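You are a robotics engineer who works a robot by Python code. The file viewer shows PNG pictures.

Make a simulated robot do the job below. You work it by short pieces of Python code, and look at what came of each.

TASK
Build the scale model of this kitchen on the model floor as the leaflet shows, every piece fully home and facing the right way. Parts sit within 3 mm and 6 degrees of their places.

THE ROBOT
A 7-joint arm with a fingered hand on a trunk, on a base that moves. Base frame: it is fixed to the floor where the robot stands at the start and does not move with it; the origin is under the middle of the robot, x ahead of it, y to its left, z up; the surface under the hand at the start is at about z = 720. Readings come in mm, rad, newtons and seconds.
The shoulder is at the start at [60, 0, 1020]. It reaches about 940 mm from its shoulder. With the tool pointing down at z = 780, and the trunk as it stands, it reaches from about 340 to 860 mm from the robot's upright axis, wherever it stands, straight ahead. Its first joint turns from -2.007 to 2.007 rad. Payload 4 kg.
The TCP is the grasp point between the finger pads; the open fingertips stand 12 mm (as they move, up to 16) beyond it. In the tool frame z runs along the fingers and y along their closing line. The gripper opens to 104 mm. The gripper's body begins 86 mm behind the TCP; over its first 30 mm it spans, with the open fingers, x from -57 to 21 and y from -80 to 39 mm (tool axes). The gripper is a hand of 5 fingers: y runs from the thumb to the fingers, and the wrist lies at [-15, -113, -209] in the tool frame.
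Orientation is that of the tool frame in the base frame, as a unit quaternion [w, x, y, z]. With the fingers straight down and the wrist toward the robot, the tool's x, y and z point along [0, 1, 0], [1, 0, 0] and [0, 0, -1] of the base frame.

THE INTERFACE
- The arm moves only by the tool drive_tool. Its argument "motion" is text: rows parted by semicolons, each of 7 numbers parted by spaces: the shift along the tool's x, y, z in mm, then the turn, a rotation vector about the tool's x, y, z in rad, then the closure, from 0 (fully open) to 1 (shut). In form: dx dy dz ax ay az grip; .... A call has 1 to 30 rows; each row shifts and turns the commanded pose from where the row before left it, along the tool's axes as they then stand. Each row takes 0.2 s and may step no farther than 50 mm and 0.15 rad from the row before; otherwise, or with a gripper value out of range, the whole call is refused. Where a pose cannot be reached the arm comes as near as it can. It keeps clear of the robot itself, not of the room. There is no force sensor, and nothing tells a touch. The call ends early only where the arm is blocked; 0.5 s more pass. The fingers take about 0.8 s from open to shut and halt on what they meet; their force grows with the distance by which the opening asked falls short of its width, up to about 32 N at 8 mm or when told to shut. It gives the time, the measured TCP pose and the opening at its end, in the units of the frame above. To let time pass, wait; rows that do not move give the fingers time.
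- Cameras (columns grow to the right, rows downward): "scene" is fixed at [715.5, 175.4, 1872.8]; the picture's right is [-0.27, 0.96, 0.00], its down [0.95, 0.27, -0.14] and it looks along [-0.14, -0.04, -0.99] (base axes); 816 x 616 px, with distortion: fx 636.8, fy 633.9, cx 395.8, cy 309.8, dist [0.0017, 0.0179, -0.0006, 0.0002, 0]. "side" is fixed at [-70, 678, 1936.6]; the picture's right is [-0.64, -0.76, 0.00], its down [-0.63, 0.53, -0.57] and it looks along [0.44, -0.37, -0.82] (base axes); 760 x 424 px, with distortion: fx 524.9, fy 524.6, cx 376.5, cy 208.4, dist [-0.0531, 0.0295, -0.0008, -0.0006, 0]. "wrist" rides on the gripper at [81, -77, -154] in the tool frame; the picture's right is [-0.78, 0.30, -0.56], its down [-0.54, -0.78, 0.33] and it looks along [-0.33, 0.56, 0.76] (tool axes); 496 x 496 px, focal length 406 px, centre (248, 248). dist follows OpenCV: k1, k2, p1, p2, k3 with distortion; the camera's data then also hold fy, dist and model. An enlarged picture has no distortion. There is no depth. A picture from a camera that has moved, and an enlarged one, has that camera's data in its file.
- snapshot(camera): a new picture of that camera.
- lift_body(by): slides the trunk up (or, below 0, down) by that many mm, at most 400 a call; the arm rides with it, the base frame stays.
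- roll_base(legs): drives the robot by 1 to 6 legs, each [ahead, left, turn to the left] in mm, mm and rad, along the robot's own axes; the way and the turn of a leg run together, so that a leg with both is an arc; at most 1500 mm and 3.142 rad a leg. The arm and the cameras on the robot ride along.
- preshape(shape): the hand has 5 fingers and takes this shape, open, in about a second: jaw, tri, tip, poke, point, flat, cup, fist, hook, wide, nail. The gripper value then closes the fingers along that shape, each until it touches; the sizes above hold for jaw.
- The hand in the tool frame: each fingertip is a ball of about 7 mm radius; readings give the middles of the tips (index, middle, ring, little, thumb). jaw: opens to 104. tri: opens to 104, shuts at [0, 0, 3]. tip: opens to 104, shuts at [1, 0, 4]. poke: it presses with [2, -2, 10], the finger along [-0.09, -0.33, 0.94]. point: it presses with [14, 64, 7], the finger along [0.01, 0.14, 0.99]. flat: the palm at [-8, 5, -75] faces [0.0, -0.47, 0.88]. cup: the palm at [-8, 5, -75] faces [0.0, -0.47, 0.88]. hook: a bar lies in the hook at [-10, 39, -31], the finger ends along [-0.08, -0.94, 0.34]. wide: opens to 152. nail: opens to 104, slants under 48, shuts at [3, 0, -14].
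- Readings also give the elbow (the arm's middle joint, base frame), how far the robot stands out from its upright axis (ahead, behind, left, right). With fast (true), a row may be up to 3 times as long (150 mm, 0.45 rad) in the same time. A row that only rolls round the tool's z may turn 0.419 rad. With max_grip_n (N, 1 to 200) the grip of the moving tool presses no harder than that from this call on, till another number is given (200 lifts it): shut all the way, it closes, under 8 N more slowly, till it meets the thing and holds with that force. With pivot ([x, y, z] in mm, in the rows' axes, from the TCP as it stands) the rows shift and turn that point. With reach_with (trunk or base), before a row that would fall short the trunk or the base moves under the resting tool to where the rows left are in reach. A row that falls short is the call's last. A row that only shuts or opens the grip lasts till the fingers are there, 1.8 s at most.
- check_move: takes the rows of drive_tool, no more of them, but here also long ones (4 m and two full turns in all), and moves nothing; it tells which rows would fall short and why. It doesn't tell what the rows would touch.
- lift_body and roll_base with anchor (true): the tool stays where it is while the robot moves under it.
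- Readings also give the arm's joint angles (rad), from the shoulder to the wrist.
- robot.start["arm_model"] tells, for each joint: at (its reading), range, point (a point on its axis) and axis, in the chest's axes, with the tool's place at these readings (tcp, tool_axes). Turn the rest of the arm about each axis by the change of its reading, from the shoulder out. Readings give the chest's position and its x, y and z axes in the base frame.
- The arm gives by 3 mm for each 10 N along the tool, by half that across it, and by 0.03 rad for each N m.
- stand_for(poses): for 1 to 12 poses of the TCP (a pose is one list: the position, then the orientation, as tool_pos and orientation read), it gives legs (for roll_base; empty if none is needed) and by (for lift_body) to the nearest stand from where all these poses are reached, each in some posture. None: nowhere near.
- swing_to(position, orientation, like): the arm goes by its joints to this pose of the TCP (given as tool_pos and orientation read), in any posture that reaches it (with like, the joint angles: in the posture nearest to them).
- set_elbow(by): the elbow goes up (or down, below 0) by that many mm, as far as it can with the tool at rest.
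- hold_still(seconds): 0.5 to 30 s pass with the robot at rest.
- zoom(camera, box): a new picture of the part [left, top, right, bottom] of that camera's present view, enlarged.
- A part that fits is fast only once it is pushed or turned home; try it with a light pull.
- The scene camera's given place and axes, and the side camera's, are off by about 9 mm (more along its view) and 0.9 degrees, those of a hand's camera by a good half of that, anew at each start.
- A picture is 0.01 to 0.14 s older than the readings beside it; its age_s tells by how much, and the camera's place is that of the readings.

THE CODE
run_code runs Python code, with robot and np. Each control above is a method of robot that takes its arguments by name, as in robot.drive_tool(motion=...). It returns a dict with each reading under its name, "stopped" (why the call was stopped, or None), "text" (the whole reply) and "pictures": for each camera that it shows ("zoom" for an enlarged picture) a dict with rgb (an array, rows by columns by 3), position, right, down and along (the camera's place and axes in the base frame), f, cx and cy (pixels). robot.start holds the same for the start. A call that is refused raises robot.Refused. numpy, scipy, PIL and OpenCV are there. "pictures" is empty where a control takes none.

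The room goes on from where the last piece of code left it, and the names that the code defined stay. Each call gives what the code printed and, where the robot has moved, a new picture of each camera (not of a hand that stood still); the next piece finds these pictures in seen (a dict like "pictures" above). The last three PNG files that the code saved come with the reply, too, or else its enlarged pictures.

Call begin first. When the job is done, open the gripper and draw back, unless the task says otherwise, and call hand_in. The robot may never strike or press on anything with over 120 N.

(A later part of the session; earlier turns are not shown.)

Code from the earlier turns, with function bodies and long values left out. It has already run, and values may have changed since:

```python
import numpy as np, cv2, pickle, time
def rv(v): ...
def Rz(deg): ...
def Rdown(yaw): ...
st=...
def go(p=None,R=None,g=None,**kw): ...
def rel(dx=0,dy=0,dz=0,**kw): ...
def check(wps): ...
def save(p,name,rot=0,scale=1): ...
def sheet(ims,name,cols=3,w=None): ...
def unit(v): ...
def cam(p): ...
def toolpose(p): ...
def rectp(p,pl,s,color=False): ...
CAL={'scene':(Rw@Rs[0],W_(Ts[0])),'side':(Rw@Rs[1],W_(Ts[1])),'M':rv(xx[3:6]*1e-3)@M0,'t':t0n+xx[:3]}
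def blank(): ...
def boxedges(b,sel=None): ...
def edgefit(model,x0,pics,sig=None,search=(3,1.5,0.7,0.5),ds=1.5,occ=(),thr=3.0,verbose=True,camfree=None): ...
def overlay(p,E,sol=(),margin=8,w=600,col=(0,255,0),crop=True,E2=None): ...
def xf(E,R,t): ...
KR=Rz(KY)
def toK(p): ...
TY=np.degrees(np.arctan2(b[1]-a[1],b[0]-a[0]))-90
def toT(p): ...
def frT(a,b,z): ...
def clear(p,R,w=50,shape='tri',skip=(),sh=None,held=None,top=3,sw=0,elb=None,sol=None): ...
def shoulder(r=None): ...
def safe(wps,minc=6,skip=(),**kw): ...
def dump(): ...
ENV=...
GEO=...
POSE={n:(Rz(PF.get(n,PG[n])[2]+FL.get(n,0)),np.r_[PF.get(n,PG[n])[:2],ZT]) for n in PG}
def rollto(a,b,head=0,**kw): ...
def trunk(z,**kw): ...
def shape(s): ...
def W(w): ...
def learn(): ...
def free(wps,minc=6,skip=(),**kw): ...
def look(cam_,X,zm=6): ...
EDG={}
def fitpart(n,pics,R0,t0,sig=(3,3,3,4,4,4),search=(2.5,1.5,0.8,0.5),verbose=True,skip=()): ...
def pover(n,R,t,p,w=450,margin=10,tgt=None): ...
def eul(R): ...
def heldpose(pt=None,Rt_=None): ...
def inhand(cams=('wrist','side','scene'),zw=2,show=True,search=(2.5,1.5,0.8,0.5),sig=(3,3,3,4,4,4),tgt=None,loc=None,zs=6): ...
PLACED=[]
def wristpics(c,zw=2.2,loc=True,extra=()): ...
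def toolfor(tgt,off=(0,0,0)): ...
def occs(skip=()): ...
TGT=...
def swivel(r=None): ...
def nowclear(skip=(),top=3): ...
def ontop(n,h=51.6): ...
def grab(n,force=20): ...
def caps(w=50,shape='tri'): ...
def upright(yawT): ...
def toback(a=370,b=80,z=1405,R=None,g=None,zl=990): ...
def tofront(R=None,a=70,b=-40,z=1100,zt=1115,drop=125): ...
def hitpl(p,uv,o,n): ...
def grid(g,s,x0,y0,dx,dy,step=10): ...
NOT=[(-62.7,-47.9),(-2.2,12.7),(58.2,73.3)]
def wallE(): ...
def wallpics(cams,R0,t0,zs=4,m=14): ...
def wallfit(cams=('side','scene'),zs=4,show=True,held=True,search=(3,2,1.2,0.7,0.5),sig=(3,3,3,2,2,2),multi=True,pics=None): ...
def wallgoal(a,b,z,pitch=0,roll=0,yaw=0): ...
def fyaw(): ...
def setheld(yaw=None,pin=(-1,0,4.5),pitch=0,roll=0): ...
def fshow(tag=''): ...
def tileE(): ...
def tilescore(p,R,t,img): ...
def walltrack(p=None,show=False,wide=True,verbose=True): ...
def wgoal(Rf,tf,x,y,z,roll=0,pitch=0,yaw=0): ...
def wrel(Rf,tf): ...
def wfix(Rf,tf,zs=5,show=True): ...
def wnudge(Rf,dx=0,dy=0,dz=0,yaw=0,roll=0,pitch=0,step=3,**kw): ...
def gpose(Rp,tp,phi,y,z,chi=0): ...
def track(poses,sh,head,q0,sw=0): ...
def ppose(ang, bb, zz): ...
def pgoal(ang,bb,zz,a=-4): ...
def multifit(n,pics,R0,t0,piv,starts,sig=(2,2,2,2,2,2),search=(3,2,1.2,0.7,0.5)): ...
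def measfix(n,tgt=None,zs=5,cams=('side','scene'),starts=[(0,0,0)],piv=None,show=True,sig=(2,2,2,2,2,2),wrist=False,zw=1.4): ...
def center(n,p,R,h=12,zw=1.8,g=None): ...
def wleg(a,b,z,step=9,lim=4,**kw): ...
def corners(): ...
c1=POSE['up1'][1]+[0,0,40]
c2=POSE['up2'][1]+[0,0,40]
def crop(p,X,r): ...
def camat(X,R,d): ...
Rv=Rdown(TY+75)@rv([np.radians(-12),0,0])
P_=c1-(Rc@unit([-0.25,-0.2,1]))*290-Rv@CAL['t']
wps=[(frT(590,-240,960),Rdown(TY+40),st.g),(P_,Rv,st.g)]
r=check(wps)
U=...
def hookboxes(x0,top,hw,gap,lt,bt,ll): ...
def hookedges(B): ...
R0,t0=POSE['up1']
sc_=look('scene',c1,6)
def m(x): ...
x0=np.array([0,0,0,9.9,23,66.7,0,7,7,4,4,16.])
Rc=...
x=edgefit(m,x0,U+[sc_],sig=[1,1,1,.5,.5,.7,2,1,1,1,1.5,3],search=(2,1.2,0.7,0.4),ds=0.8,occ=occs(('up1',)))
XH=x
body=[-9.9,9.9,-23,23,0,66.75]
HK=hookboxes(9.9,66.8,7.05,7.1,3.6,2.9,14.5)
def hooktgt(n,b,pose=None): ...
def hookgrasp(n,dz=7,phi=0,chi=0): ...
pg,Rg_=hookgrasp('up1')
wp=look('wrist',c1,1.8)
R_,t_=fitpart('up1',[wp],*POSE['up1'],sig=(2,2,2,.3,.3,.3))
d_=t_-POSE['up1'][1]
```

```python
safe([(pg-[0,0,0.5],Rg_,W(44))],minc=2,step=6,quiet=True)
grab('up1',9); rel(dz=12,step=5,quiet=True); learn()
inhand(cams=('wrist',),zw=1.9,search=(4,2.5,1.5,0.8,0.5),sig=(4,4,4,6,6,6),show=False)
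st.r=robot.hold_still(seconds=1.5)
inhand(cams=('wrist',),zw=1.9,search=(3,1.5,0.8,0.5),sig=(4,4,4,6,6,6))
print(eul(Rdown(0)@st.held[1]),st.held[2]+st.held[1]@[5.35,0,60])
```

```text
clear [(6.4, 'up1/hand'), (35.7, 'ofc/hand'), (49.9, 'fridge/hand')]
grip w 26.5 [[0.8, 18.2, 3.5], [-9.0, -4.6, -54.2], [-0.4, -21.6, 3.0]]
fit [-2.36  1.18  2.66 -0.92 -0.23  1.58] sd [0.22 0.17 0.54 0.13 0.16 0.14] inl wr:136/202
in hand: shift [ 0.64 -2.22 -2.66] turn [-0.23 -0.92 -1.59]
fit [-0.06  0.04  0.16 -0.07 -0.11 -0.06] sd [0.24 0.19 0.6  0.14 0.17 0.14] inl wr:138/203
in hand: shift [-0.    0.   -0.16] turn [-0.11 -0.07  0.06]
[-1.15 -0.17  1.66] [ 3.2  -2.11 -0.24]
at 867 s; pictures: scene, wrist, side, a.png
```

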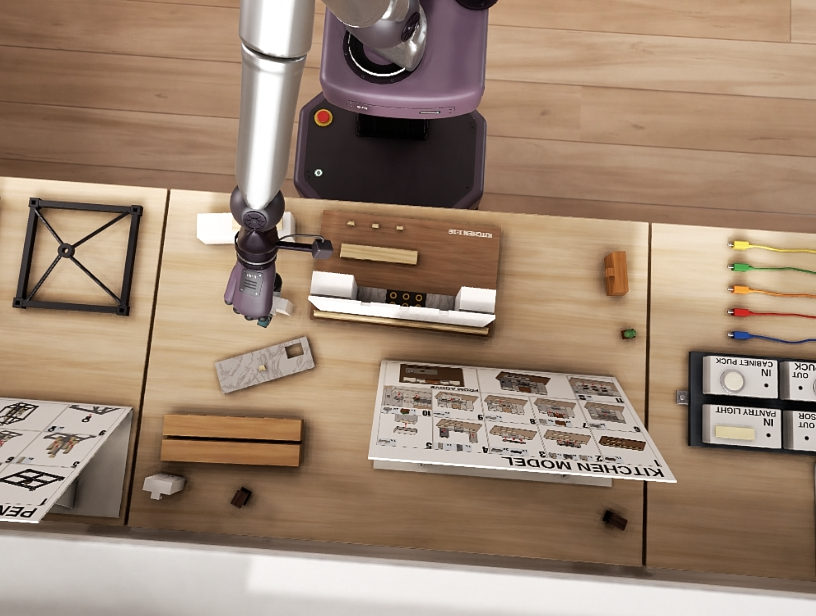

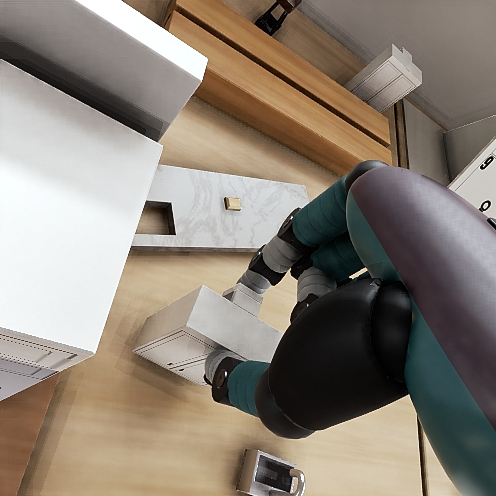

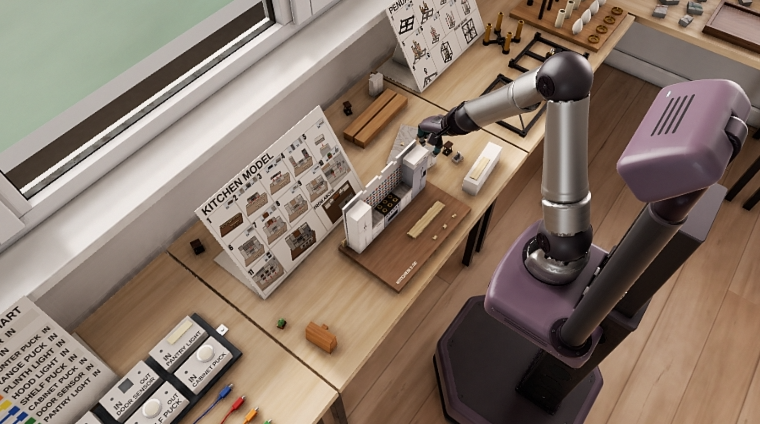

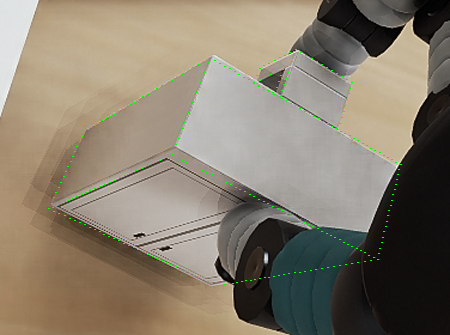

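```python
g1,_=rectp(wp,(t_+R_@[-9.9,26,70],-R_[:,1],-R_[:,2],52,74),8,True)
s2=look('side',c2,6); Ru,tu=POSE['up2']; Ru,tu=fitpart('up2',[s2,look('scene',c2,6)],Ru,tu,sig=(2,2,.3,.2,.2,2)); POSE['up2']=(Ru,tu)
g2,_=rectp(s2,(tu+Ru@[-9.9,26,70],-Ru[:,1],-Ru[:,2],52,74),8,True)
sheet([grid(g1,8,26,70,-1,-1,5),grid(g2,8,26,70,-1,-1,5)],'a.png')
```

```text
fit [-0.16  0.22 -0.25 -0.08  0.05 -0.94] sd [0.05 0.06 0.13 0.08 0.06 0.08] inl si:224/288 sc:263/300
at 867 s; pictures: a.png
```

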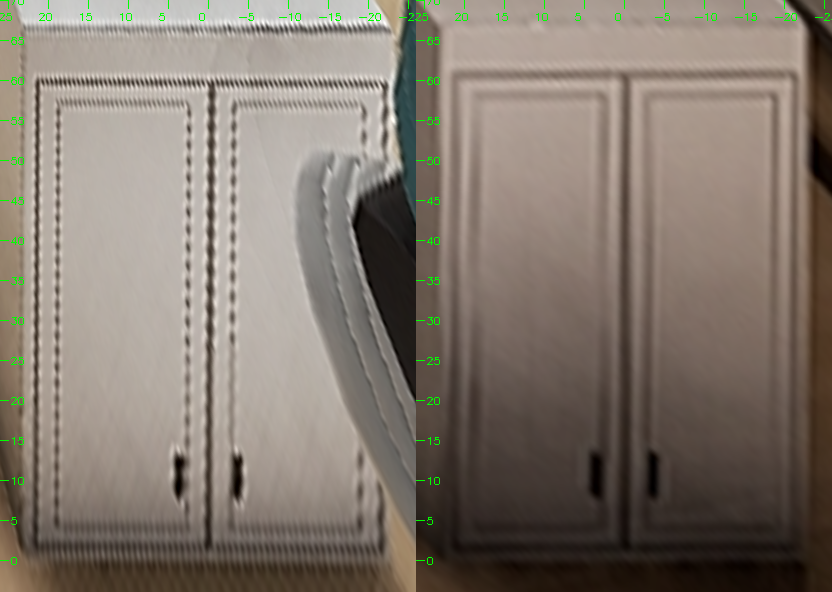

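```python
def upE():
    E=[e for e in boxedges(body) if not(e[0][0]<0 and e[1][0]<0 and min(e[0][2],e[1][2])<1)]
    E=[np.array(e,float) for e in E]+[np.array(e,float) for e in hookedges(HK)]
    for y in(3.55,-3.55):
        P=[(-9.9,y-.65,7.8),(-9.9,y+.65,7.8),(-9.9,y+.65,13.6),(-9.9,y-.65,13.6)]; E+=[np.array((P[i],P[(i+1)%4])) for i in range(4)]
    return np.array(E)
EDG['up1']=EDG['up2']=upE(); EDG['wall']=np.concatenate([wallE(),tileE()])
R_,t_=heldpose(); st.held=(st.held[0],st.held[1],st.held[2]+[-0.5,1.2,2.5])
inhand(cams=('wrist',),zw=1.9,search=(2,1.2,0.8,0.5),sig=(2,2,1.5,3,3,3),show=False); print(eul(Rdown(0)@st.held[1]),st.held[2]+st.held[1]@[5.35,0,60])
def wallnow(zs=5,verbose=True):
    R0,t0=POSE['wall']; pics=wallpics(('side','scene'),R0,t0,zs,m=5); E=EDG['wall']; oc=occs(('wall',)+((st.held[0],) if st.held else ()))
    if st.held: oc+=[heldpose()+([b[0]-1,b[1]+1,b[2]-1,b[3]+1,b[4]-1,b[5]+1],) for b in GEO[st.held[0]]]
    def ps(x):
        R=R0@rv(np.radians(x[3:])); return R,t0+R0@x[:3]
    def m(x):
        R,t=ps(x); return xf(E,R,t),[(R,t,GEO['wall'][0])]
    best=None
    cur=eul(KR.T@R0)[1]
    for p0 in sorted([0,1.5-cur,0.7-cur,-0.2-cur],key=abs):
        x=edgefit(m,np.array([0,0,0,0,p0,0.]),pics,sig=(.2,.4,.3,.05,1,.1),search=(1.5,1,0.5),occ=oc,verbose=False,ds=2.5); sc=edgefit.inl[0]
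        if best is None or sc>best[0]: best=(sc,x)
        if sc>0.85: break
    POSE['wall']=ps(best[1])
    if verbose: print('wall',toK(POSE['wall'][1]),eul(KR.T@POSE['wall'][0]),'inl %.2f'%best[0])
def hookmeas(n,k,zw=2.2,show=True,fixed=('side','scene'),wall=True):
    if wall: wallnow()
    TGT[n]=tg=hooktgt(n,k); R0,t0=heldpose(); g=GEO[n]; hp=np.array([g[1][0]+3.5,0,g[1][5]-1.5])
    wide,wp=wristpics(t0+R0@[0,0,g[0][5]*0.7],zw); pics=[wp]+[look(c_,t0+R0@[0,0,g[0][5]/2],6) for c_ in fixed]
    pt,Rt_=toolpose(wp); R0,t0=heldpose(pt,Rt_)
    R,t=fitpart(n,pics,R0,t0,sig=(1.5,1.5,1.5,2,2,2),search=(2,1.2,0.7,0.5)); POSE[n]=(R,t); st.held=(n,Rt_.T@R,Rt_.T@(t-pt))
    hookmeas.e=(t+R@hp-tg[1]-tg[0]@hp)@tg[0]; hookmeas.a=eul(tg[0].T@R); hookmeas.tool=(pt,Rt_); hookmeas.pics=pics
    print(n,'hook off',hookmeas.e,'deg',hookmeas.a,'tool-cmd',(pt-st.p)@KR,'w',st.r['gripper_width'])
    if show: sheet([overlay(p_,xf(EDG[n],R,t),[(R,t,b) for b in g],w=450,margin=14,E2=xf(wallE(),*POSE['wall'])) for p_ in pics],'a.png')
def hookgoal(n,x,y,h,pitch=0.3):
    Rw_,tw_=TGT[n]; g=GEO[n]; hp=np.array([g[1][0]+3.5,0,g[1][5]-1.5]); R=Rw_@rv([0,np.radians(pitch),0]); t=tw_+Rw_@(hp+[x,y,h])-R@hp
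    return toolfor((R,t))
TGT['up1']=hooktgt('up1',0); print(toK(TGT['up1'][1]))
p1,Rc=hookgoal('up1',-35,8,95); p2,_=hookgoal('up1',-12,5,32)
free([(np.r_[st.p[:2],p1[2]],Rc,1.0),(p1,Rc,1.0)],minc=8,step=20,quiet=True); free([(p2,Rc,1.0)],minc=3,step=12)
hookmeas('up1',0)
```

```text
fit [ 0.21 -0.58 -1.14  0.48  0.95 -2.3 ] sd [0.14 0.12 0.34 0.11 0.11 0.18] inl wr:143/150
in hand: shift [-0.3  -0.36  1.14] turn [0.95 0.47 2.3 ]
[-0.68  0.79 -0.63] [ 1.68 -0.23  3.49]
[ 10.65 -59.95  89.98]
clear [(19.0, 'table/held'), (21.0, 'wall/held'), (31.4, 'ofc/held'), (31.5, 'floor/held')]
clear [(7.8, 'fridge/held'), (7.8, 'ofc/held'), (8.2, 'wall/hand'), (15.2, 'wall/held')]
 t=873 pos [566.2  88.6 923. ] err [-0.94 -0.95 -0.73] aerr [-0.14  0.01  0.12] yaw 11.1 w 26.4 q [-0.09  0.07 -0.12  2.04  0.04  0.4  -0.02] 
wall [ 21.25  -4.57 -11.41] [ 0.04  1.53 -0.02] inl 0.97
locfloor [ 0.93 -0.06  0.67  0.81  0.69  0.88] inl 0.76 of 1085 sd [0.14 0.11 0.22]
fit [-0.15  0.32  0.64 -0.1  -0.1   0.26] sd [0.07 0.04 0.14 0.06 0.08 0.14] inl wr:145/149 si:103/121 sc:29/75
up1 hook off [-13.08   4.09  32.  ] deg [-0.29  0.24  0.38] tool-cmd [-0.86 -1.31 -0.55] w 26.4
at 873 s; pictures: scene, wrist, side, a.png
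```

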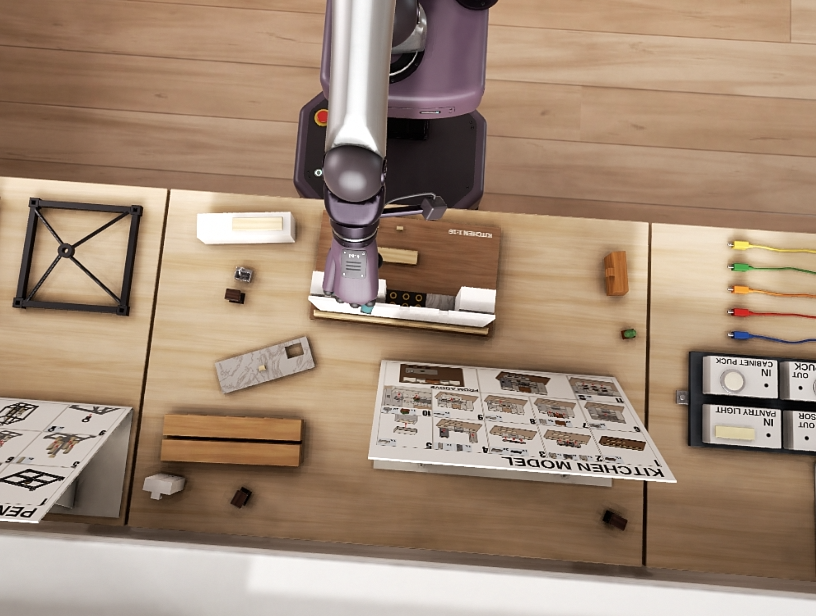

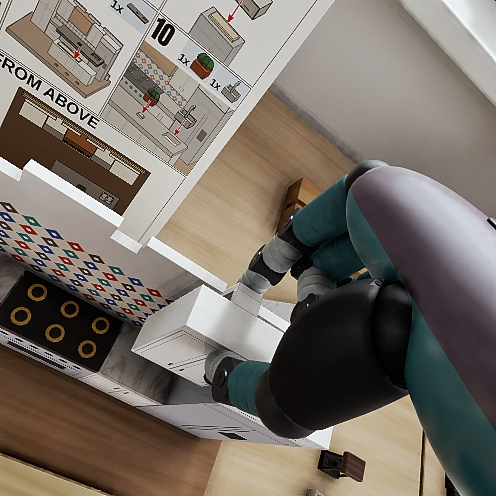

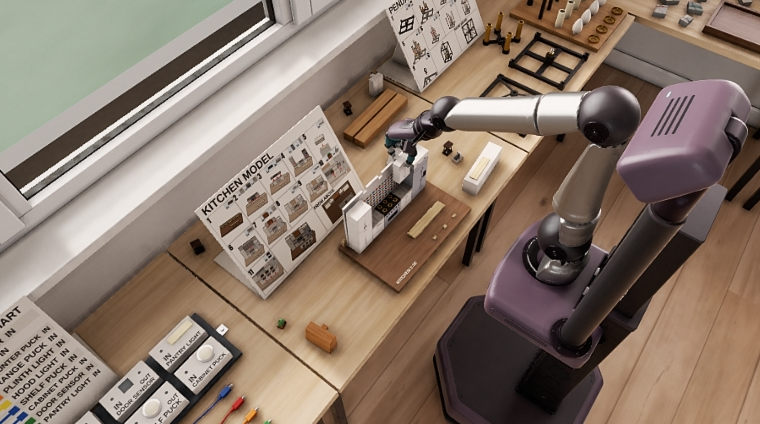

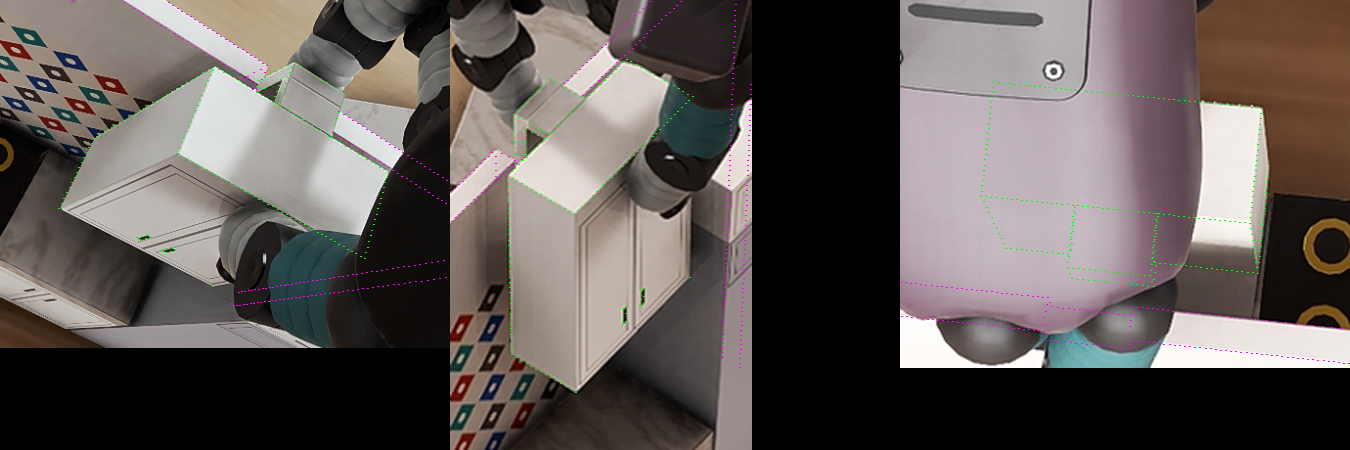

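```python
def hookstep(n,k,x=None,y=None,h=None,gain=1.0,rot=0.8,step=2.5,pitch=0.3,show=False,**kw):
    e=hookmeas.e; a=hookmeas.a-[0,pitch,0]; Rw_=TGT[n][0]
    d=np.array([0 if x is None else (x-e[0])*gain,0 if y is None else (y-e[1])*gain,0 if h is None else h-e[2]])
    dR=Rw_@rv(-np.radians(a)*rot)@Rw_.T; R,t=POSE[n]; g=GEO[n]; v=t+R@[g[1][0]+3.5,0,g[1][5]-1.5]-hookmeas.tool[0]
    go(st.p+Rw_@d+v-dR@v,dR@st.R,step=step,astep=0.02,quiet=True); hookmeas(n,k,show=show,**kw)
st.p=st.p+0.5*(hookmeas.tool[0]-st.p); 
hookmeas.e=hookmeas.e-0.5*(hookmeas.tool[0]-st.p)@TGT['up1'][0]*2*0
hookstep('up1',0,x=-0.8,y=0,h=28,step=3.5)
hookstep('up1',0,x=0.3,y=0,h=27,gain=0.8,show=True)
```

```text
wall [ 21.27  -4.57 -11.42] [ 0.04  1.52 -0.02] inl 0.97
locfloor [ 0.35  0.72 -0.44  0.88  0.75  0.64] inl 0.70 of 959 sd [0.12 0.11 0.24]
fit [-0.1   0.04  0.17  0.01 -0.    0.14] sd [0.07 0.04 0.15 0.06 0.08 0.14] inl wr:145/149 si:95/118 sc:25/48
up1 hook off [-0.45  0.79 27.49] deg [-0.32  0.38  0.05] tool-cmd [ 0.    0.05 -0.96] w 26.4
wall [ 21.26  -4.57 -11.43] [ 0.04  1.57 -0.02] inl 0.97
locfloor [-0.1   0.11 -1.05  0.7   0.33 -0.26] inl 0.68 of 958 sd [0.11 0.1  0.24]
fit [-0.03  0.01  0.15  0.02 -0.02 -0.  ] sd [0.07 0.04 0.16 0.06 0.08 0.14] inl wr:145/148 si:93/121 sc:26/44
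up1 hook off [ 0.46 -0.22 27.47] deg [0.1  0.41 0.03] tool-cmd [ 0.5  -0.33 -0.65] w 26.4
at 876 s; pictures: scene, wrist, side, a.png
```

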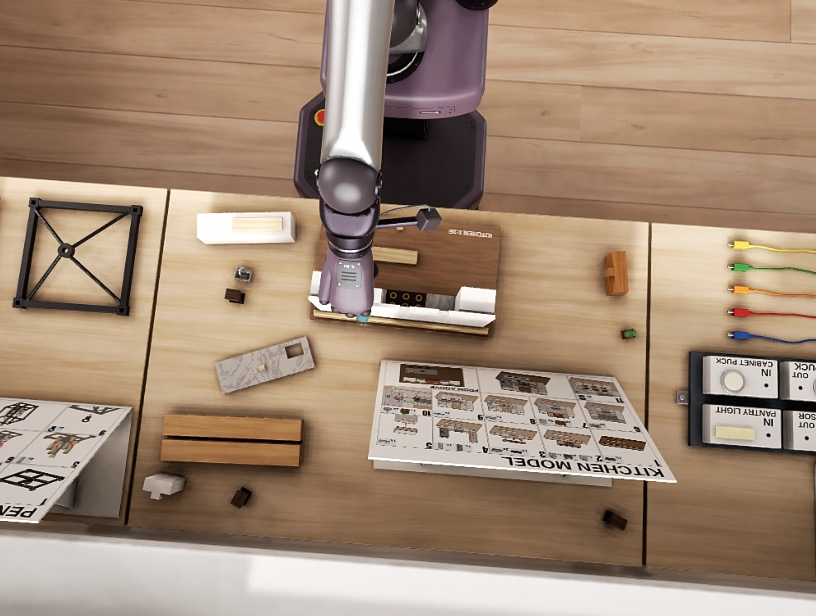

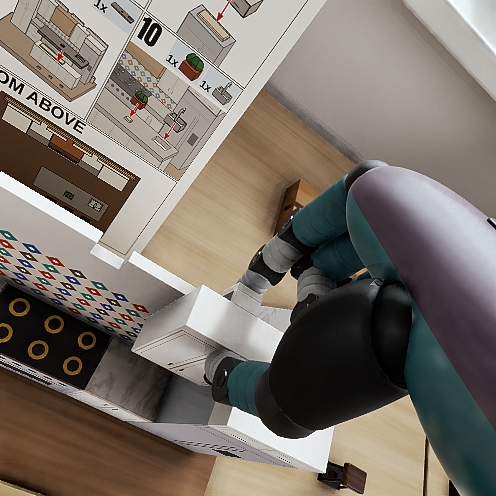

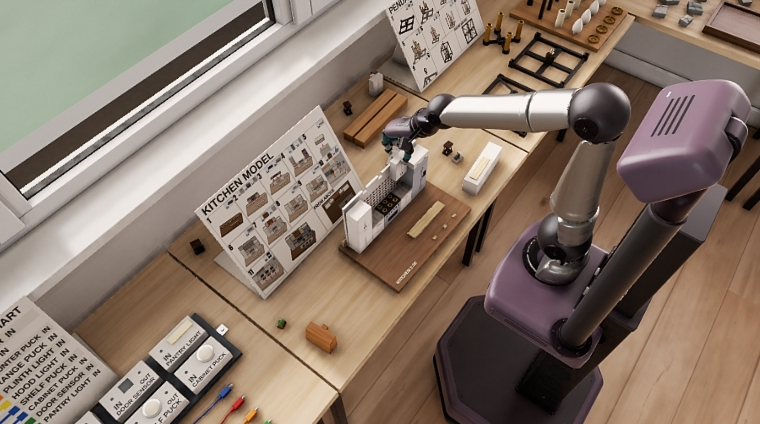

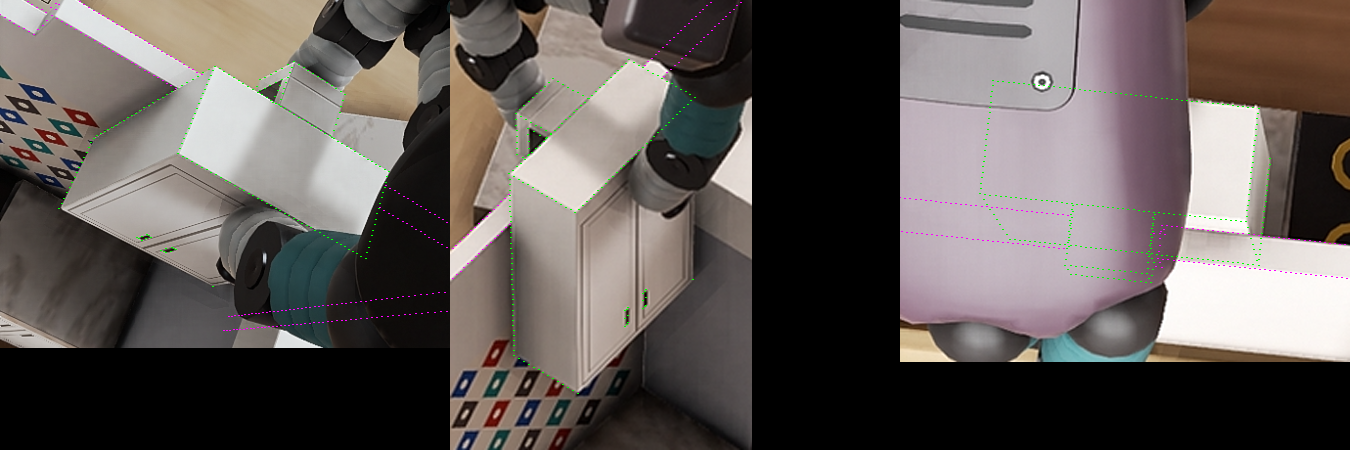

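```python
hookstep('up1',0,x=0.2,y=0,h=15,gain=0.7,wall=False)
if abs(hookmeas.e[1])>0.45: hookstep('up1',0,x=0.2,y=0,h=14.5,gain=0.7,wall=False)
hookstep('up1',0,x=0.2,y=0,h=9,gain=0.6,show=True,step=2)
```

```text
locfloor [-1.1  -0.05 -0.81  0.83  1.17 -0.04] inl 0.75 of 950 sd [0.11 0.09 0.22]
fit [-0.04 -0.01  0.06 -0.19  0.02 -0.16] sd [0.07 0.04 0.14 0.06 0.08 0.16] inl wr:137/141 si:96/113 sc:26/40
up1 hook off [-0.55 -0.4  16.24] deg [-0.04  0.02 -0.11] tool-cmd [-0.26 -0.73  0.51] w 26.4
wall [ 21.24  -4.56 -11.42] [ 0.04  1.59 -0.03] inl 0.97
locfloor [ 0.13  0.78  0.09  1.48  0.29 -1.27] inl 0.74 of 942 sd [0.11 0.09 0.22]
fit [-0.05 -0.17 -0.21 -0.22  0.16  0.02] sd [0.07 0.04 0.16 0.06 0.08 0.16] inl wr:133/134 si:88/111 sc:29/30
up1 hook off [0.46 0.07 9.34] deg [-0.18  0.21 -0.1 ] tool-cmd [ 0.34 -0.43  1.08] w 26.4
at 879 s; pictures: scene, wrist, side, a.png
```

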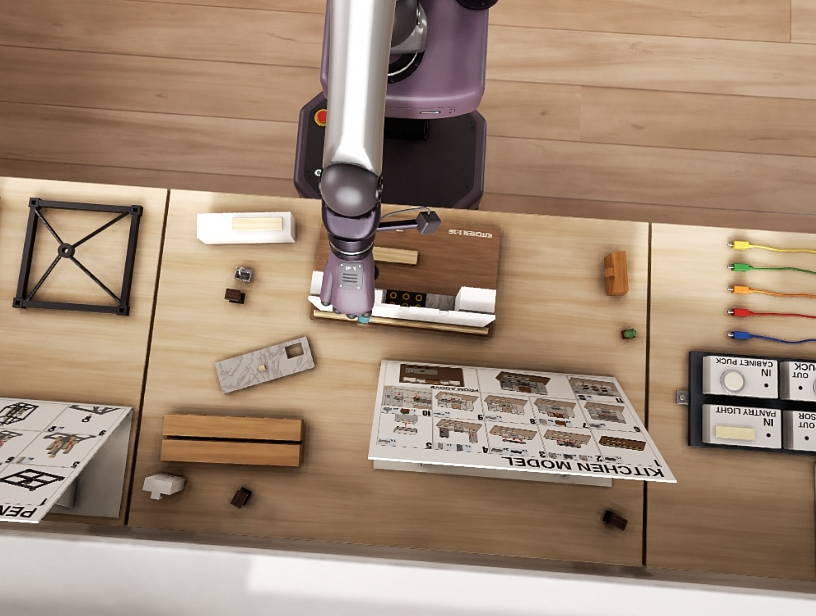

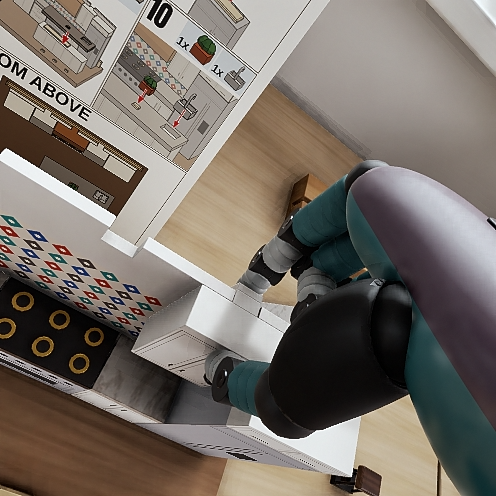

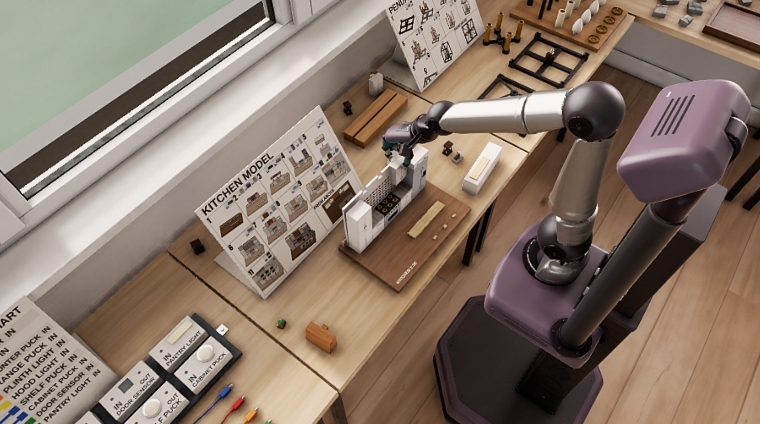

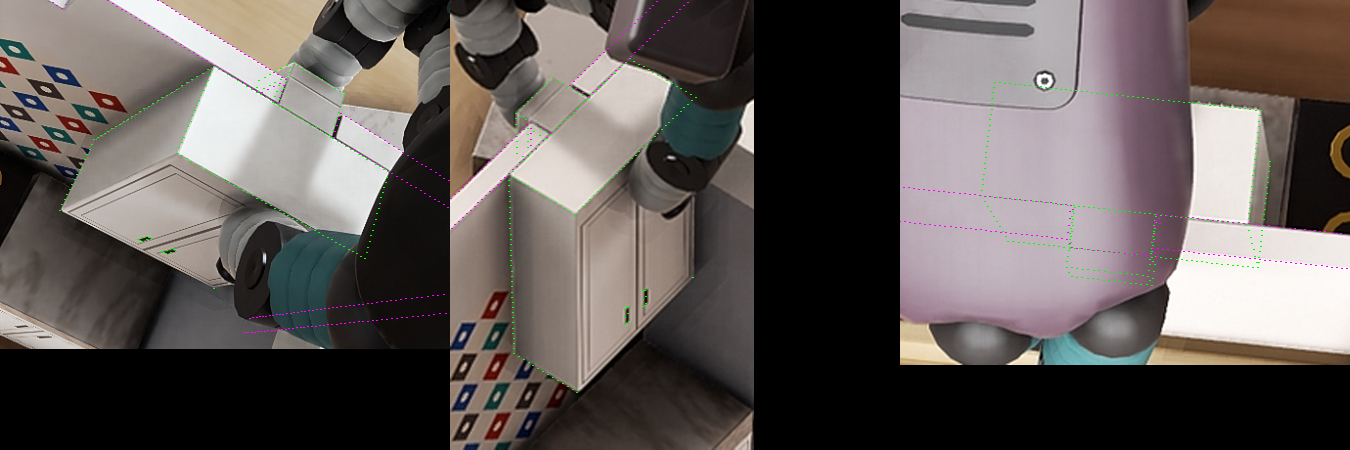

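```python
hookstep('up1',0,x=0.0,y=0,h=-1.2,gain=0.7,step=2.5,wall=False)
def hookrelease(n,w=46):
    rel(dz=0.8,quiet=True); go(g=W(w),quiet=True); st.held=None
    if n not in PLACED: PLACED.append(n)
    rel(dz=35,step=8,quiet=True); learn()
def hookcheck(n,k,show=True):
    wallnow(); TGT[n]=tg=hooktgt(n,k); c=tg[1]+[0,0,30]; wide,wp=wristpics(c,2.2); pics=[wp,look('side',c,6),look('scene',c,6)]
    R,t=fitpart(n,pics,*tg,sig=(1.5,1.5,1.5,2,2,2),search=(2,1.2,0.7,0.5)); POSE[n]=(R,t); print(n,'off',(t-tg[1])@tg[0],'deg',eul(tg[0].T@R),'K',toK(t))
    if show: sheet([pover(n,R,t,p_,margin=14) for p_ in pics],'a.png')
if hookmeas.e[2]<1.5:
    hookrelease('up1'); free([(st.p+KR@[30,-50,25],st.R,st.g)],minc=5,quiet=True); hookcheck('up1',0)
else: blank()
```

```text
locfloor [ 1.38 -0.29 -0.6   1.2  -1.38 -0.22] inl 0.74 of 954 sd [0.1  0.08 0.2 ]
fit [-0.04 -0.02  0.6  -0.04 -0.19 -0.52] sd [0.08 0.05 0.18 0.07 0.09 0.21] inl wr:118/120 si:76/100 sc:23/24
up1 hook off [ 0.55 -0.29  0.36] deg [-0.09  0.23 -0.46] tool-cmd [ 0.94 -0.64  2.  ] w 26.4
clear [(22.3, 'wall/hand'), (23.9, 'up1/hand'), (29.4, 'ofc/hand')]
wall [ 21.24  -4.55 -11.43] [ 0.04 -0.11 -0.01] inl 0.94
locfloor [-1.11  0.19  0.15  0.39  1.27  0.83] inl 0.44 of 423 sd [0.11 0.14 0.4 ]
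fit [ 0.16 -0.03  0.76  0.22  0.31  0.  ] sd [0.06 0.06 0.1  0.11 0.11 0.12] inl wr:104/173 si:136/172 sc:64/116
up1 off [0.01 0.1  0.76] deg [0.27 0.26 0.  ] K [  7.73 -59.82  90.36]
at 885 s; pictures: scene, wrist, side, a.png
```

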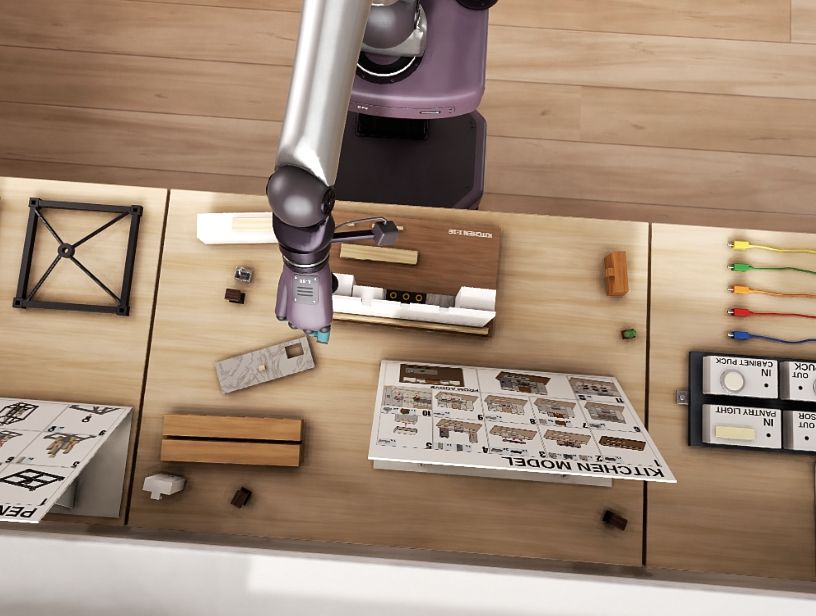

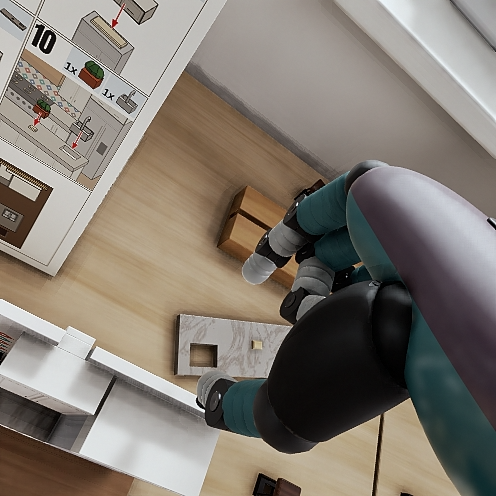

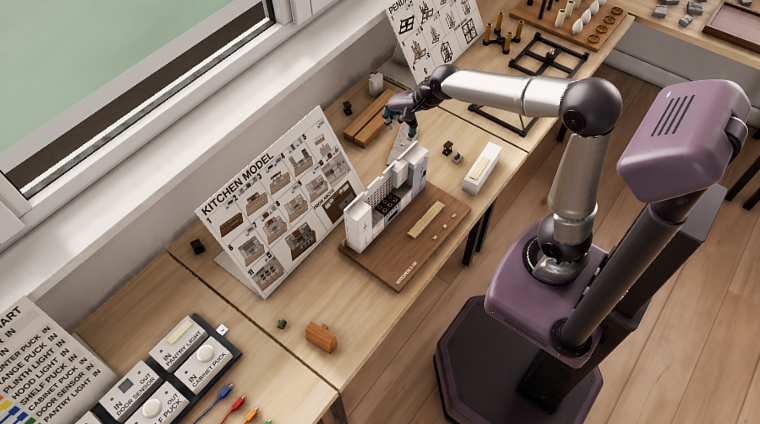

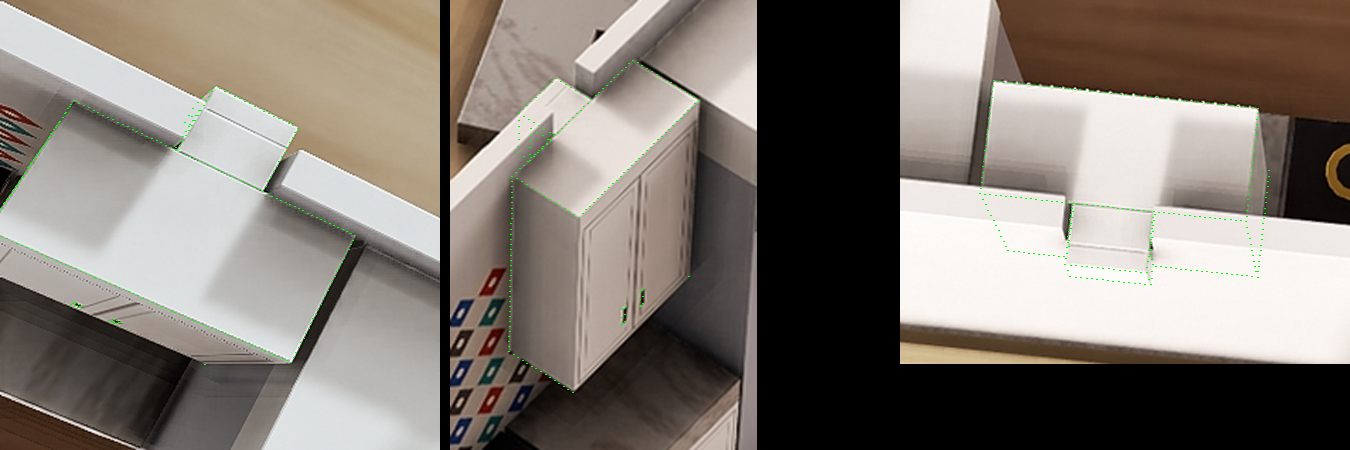

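```python
dump()
sh=frT(259,-130,1050)
for chi in(0,-10,-20):
  for phi in(0,10):
    pg,Rg_=hookgrasp('up2',7,phi,chi); print(chi,phi,toT(Rg_[:,2]),clear(pg,Rg_,46,'tip',sh=sh,top=4,skip=('up2',)),clear(pg+[0,0,16],Rg_,46,'tip',sh=sh,top=2,skip=('up2',)),clear(pg+frT(-60,0,45),Rg_,46,'tip',sh=sh,top=2,skip=('up2',)))
print(ENV['leaf2'][0][2],toT(ENV['leaf2'][0][1]),len(ENV['leaf2']))
```

```text
0 0 [-0. -0. -1.] [(26.8, 'rack/hand'), (28.9, 'room/hand'), (32.7, 'sill/hand'), (34.3, 'leaf2/hand')] [(19.9, 'sill/hand'), (28.9, 'room/hand')] [(34.1, 'leaf2/hand'), (66.5, 'sill/hand')]
0 10 [ 0.02  0.17 -0.99] [(18.2, 'leaf2/hand'), (26.7, 'rack/hand'), (29.6, 'room/hand'), (33.6, 'sill/hand')] [(17.1, 'leaf2/hand'), (21.0, 'sill/hand')] [(26.6, 'leaf2/hand'), (67.7, 'rack/hand')]
-10 0 [ 0.17 -0.02 -0.98] [(22.5, 'rack/hand'), (32.7, 'leaf2/hand'), (36.5, 'room/hand'), (40.4, 'sill/hand')] [(30.6, 'sill/hand'), (30.9, 'leaf2/hand')] [(36.0, 'leaf2/hand'), (62.7, 'rack/hand')]
-10 10 [ 0.19  0.15 -0.97] [(18.0, 'leaf2/hand'), (22.5, 'rack/hand'), (37.0, 'room/hand'), (41.6, 'sill/hand')] [(16.5, 'leaf2/hand'), (32.1, 'sill/hand')] [(29.1, 'leaf2/hand'), (62.6, 'rack/hand')]
-20 0 [ 0.34 -0.04 -0.94] [(19.1, 'rack/hand'), (31.4, 'leaf2/hand'), (40.8, 'room/hand'), (42.6, 'table/hand')] [(30.9, 'leaf2/hand'), (32.6, 'rack/hand')] [(39.3, 'leaf2/hand'), (57.6, 'rack/hand')]
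-20 10 [ 0.36  0.13 -0.93] [(17.4, 'leaf2/hand'), (19.3, 'rack/hand'), (41.2, 'room/hand'), (42.6, 'table/hand')] [(16.0, 'leaf2/hand'), (32.7, 'rack/hand')] [(31.7, 'leaf2/hand'), (57.6, 'rack/hand')]
[0, 5, -880, -455, 0, np.float64(307.001628660175)] [800.  -0. 722.] 1
at 885 s; pictures: none, as the robot has not moved
```

```python
free([(frT(600,-200,1000),Rdown(TY),W(46))],minc=15,quiet=True)
trunk(1050,anchor=True); rollto(200,-130)
pg,Rg_=hookgrasp('up2',7,0,-8)
free([(pg+frT(-110,20,120),Rg_,W(46)),(pg+frT(-50,0,45),Rg_,W(46))],minc=12,quiet=True); print(nowclear(),swivel())
free([(pg+[0,0,20],Rg_,W(46))],minc=5,step=15); print(nowclear())
def seenrel(n,zw=1.8,show=True,sig=(2,2,1.2,.3,.3,.8),margin=25):
    R0,t0=POSE[n]; wp=look('wrist',t0+R0@[0,0,GEO[n][0][5]*0.6],zw); R_,t_=fitpart(n,[wp],R0,t0,sig=sig); err=(toolpose(wp)[0]-st.p)-(t_-t0)
    print('hand error relative to part',err,'part yaw diff %.1f'%eul(R_@R0.T)[2])
    if show: save(pover(n,R_,t_,wp,w=500,margin=margin),'a.png')
    return err
err=seenrel('up2')
```

```text
clear [(38.1, 'wall/hand'), (49.9, 'ofc/hand'), (57.9, 'up1/hand'), (75.2, 'fridge/hand')]
chest [85.9, -27.7, 1046.6] tcp [629.  -67.5 999.3]
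base (array([ 200.81, -130.15]), np.float64(0.31446975778285946)) tcpT [ 720.18 -287.05 1000.1 ] yawT -0.3
clear [(34.5, 'leaf2/hand'), (35.2, 'up2/hand'), (63.7, 'rack/hand'), (66.8, 'sill/hand')]
[(32.8, 'up2/hand'), (33.2, 'leaf2/hand'), (61.4, 'rack/hand')] 0.1656091380205725
clear [(10.0, 'up2/hand'), (26.1, 'sill/hand'), (28.7, 'leaf2/hand'), (59.2, 'rack/hand')]
 t=893 pos [ 971.2 -163.8  803. ] err [ 0.47  0.77 -0.41] aerr [ 0.21 -0.09 -0.11] yaw 6.3 w 47.5 q [ 0.47  1.03  0.07  1.25  1.08  0.22 -1.35] 
[(9.8, 'up2/hand'), (25.9, 'sill/hand'), (31.3, 'leaf2/hand')]
fit [-0.5   0.83  0.37 -0.09 -0.    0.08] sd [0.16 0.09 0.29 0.08 0.1  0.17] inl wr:183/190
hand error relative to part [ 0.89 -0.19 -0.7 ] part yaw diff 0.1
at 893 s; pictures: scene, wrist, side, a.png
```

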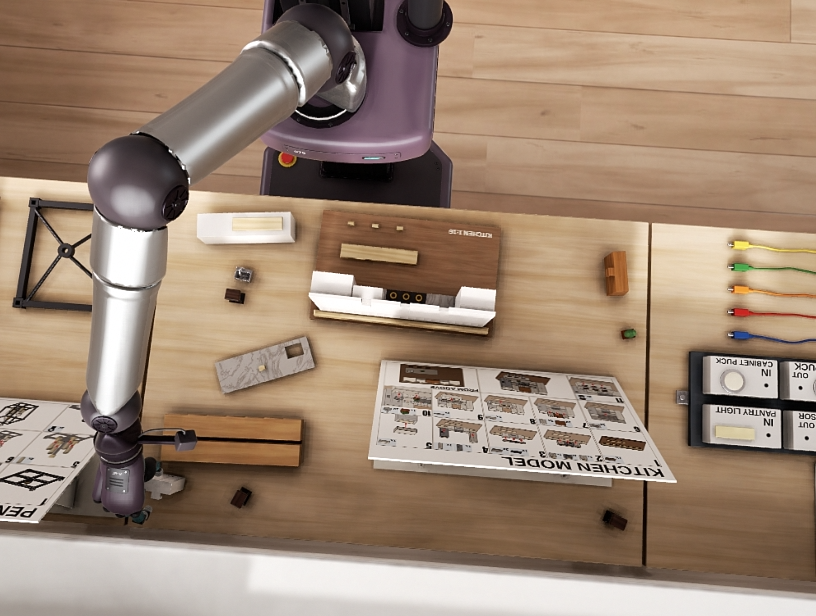

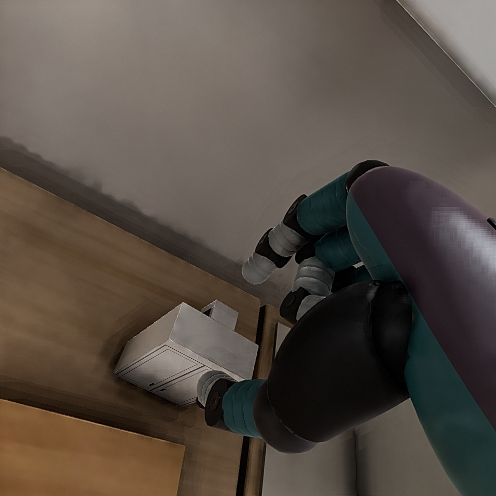

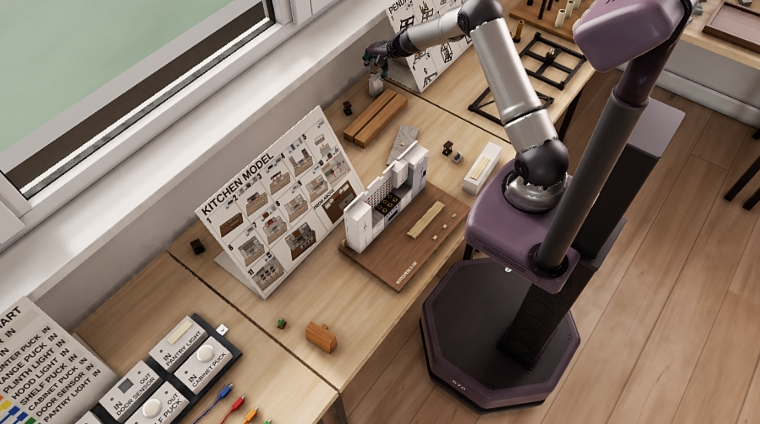

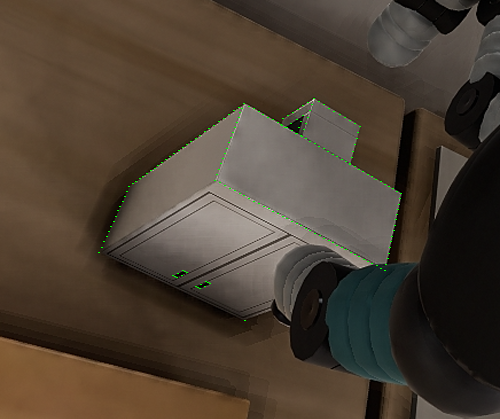

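```python
safe([(pg-0.6*err-[0,0,2.0],Rg_,W(45))],minc=2,step=6,quiet=True)
grab('up2',9); rel(dz=10,step=5,quiet=True); learn()
inhand(cams=('wrist',),zw=1.9,search=(3,2,1.2,0.8,0.5),sig=(2,2,1.5,3,3,3)); print(eul(Rdown(0)@st.held[1]),st.held[2]+st.held[1]@[5.35,0,60])
p0=st.p.copy()
free([(p0+frT(-20,5,32),Rg_,1.0),(p0+frT(-70,15,60),Rg_,1.0),(p0+frT(-160,50,130),Rg_,1.0),(frT(690,-230,990),Rg_,1.0)],minc=8,step=18)
rollto(74,-42); trunk(965,anchor=True)
inhand(cams=('wrist',),zw=1.9,search=(2,1.2,0.8,0.5),sig=(2,2,1.5,3,3,3),show=False)
```

```text
clear [(6.0, 'up2/hand'), (21.9, 'rack/hand'), (30.0, 'sill/hand'), (31.7, 'leaf2/hand')]
grip w 24.2 [[0.8, 17.8, 3.8], [-8.3, -2.8, -53.0], [0.3, -22.5, 3.8]]
fit [-1.75  1.19  0.28 -0.12 -2.49 -0.35] sd [0.2  0.1  0.34 0.09 0.13 0.19] inl wr:146/147
in hand: shift [ 1.14 -0.13 -0.33] turn [-2.46 -0.44  0.29]
[-0.44  5.64 -0.2 ] [ 1.43 -1.28  1.31]
clear [(15.3, 'rack/held'), (16.6, 'table/held'), (31.5, 'leaf2/hand'), (39.6, 'sill/hand')]
 t=904 pos [721.1 -77.4 989. ] err [-2.12 -0.28 -1.  ] aerr [ 0.28  0.   -0.03] yaw 6.4 w 24.3 q [ 0.46  0.09  0.13  2.15  0.85  0.2  -1.01] 
base (array([ 74.84, -39.72]), np.float64(-0.029304919295634946)) tcpT [ 563.99 -142.91  990.1 ] yawT -6.1
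chest [80.0, -26.0, 967.1] tcp [580.5 -19.1 989.3]
fit [ 0.12  0.02  0.09  0.04 -0.16  0.03] sd [0.18 0.1  0.31 0.1  0.11 0.19] inl wr:134/146
in hand: shift [ 0.02  0.22 -0.06] turn [-0.16  0.02 -0.03]
at 907 s; pictures: scene, wrist, side, a.png
```

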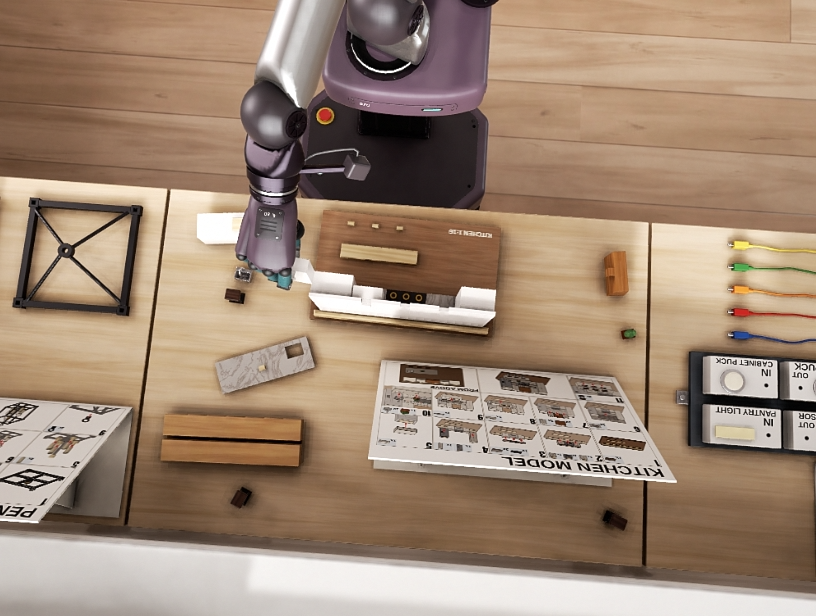

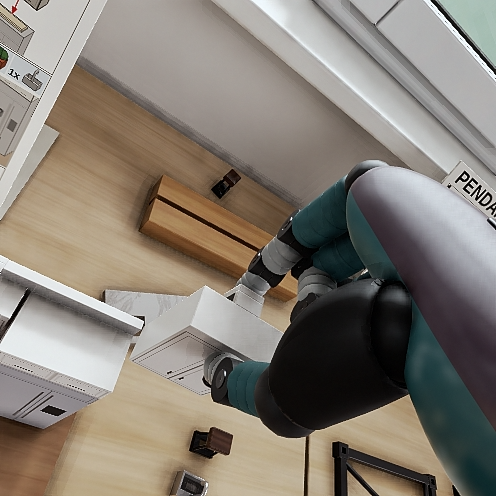

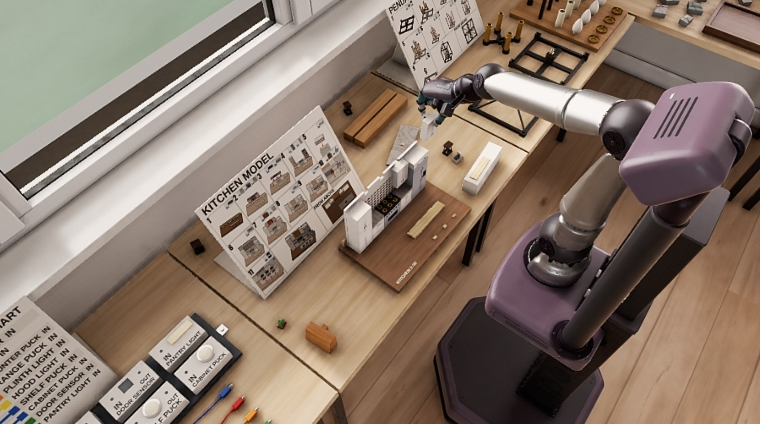

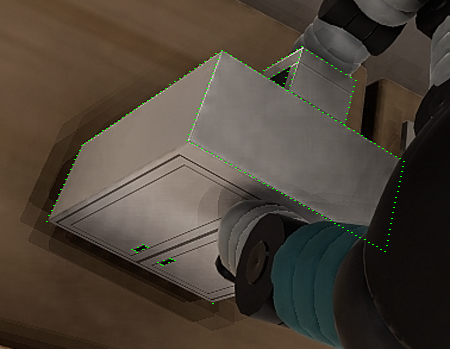

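```python
TGT['up2']=hooktgt('up2',2); print(toK(TGT['up2'][1]))
p1,Rc=hookgoal('up2',-14,-8,90); p2,_=hookgoal('up2',-9,-4,32)
free([(p1,Rc,1.0)],minc=8,step=20); free([(p2,Rc,1.0)],minc=3,step=12)
hookmeas('up2',2,show=False)
hookstep('up2',2,x=-1.2,y=0,h=28,step=3.5,show=True)
```

```text
[ 7.75 61.13 89.69]
clear [(21.3, 'wall/held'), (25.8, 'up1/held'), (27.9, 'pantry/held'), (30.7, 'ofc/held')]
 t=910 pos [540.  197.2 979.6] err [-0.84  2.34  0.49] aerr [-0.06  0.11 -0.07] yaw 10.5 w 24.4 q [ 0.26  0.01  0.6   1.98 -0.51  0.51  0.73] 
clear [(5.4, 'pantry/held'), (7.6, 'wall/hand'), (10.3, 'wall/held'), (60.7, 'ct1/held')]
 t=912 pos [546.1 200.3 919.9] err [ 0.96  0.54 -1.22] aerr [-0.06  0.11  0.09] yaw 10.6 w 24.4 q [ 0.18  0.13  0.55  2.06 -0.88  0.4   1.1 ] 
wall [ 21.41  -4.5  -11.46] [ 0.06 -0.17 -0.01] inl 0.95
locfloor [-0.26  0.23 -0.52  0.83 -0.13  1.93] inl 0.58 of 643 sd [0.12 0.08 0.2 ]
fit [ 1.41  0.3  -1.74  0.31 -1.71  0.23] sd [0.15 0.08 0.29 0.11 0.11 0.21] inl wr:114/127 si:59/70
up2 hook off [-7.68 -4.43 29.89] deg [-0.1  -1.32  0.1 ] tool-cmd [ 0.48 -0.63 -0.37] w 24.4
wall [ 21.45  -4.51 -11.56] [ 0.07 -0.18 -0.02] inl 0.89
locfloor [-0.38 -0.03 -0.34  0.8   0.43  0.89] inl 0.55 of 607 sd [0.12 0.08 0.21]
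fit [ 0.05 -0.06 -0.17 -0.11 -0.01 -0.18] sd [0.16 0.11 0.29 0.14 0.11 0.17] inl wr:112/116 si:33/54
up2 hook off [-0.55 -0.07 27.86] deg [ 0.04 -0.17 -0.1 ] tool-cmd [ 1.1  -0.72 -0.44] w 24.4
at 913 s; pictures: scene, wrist, side, a.png
```

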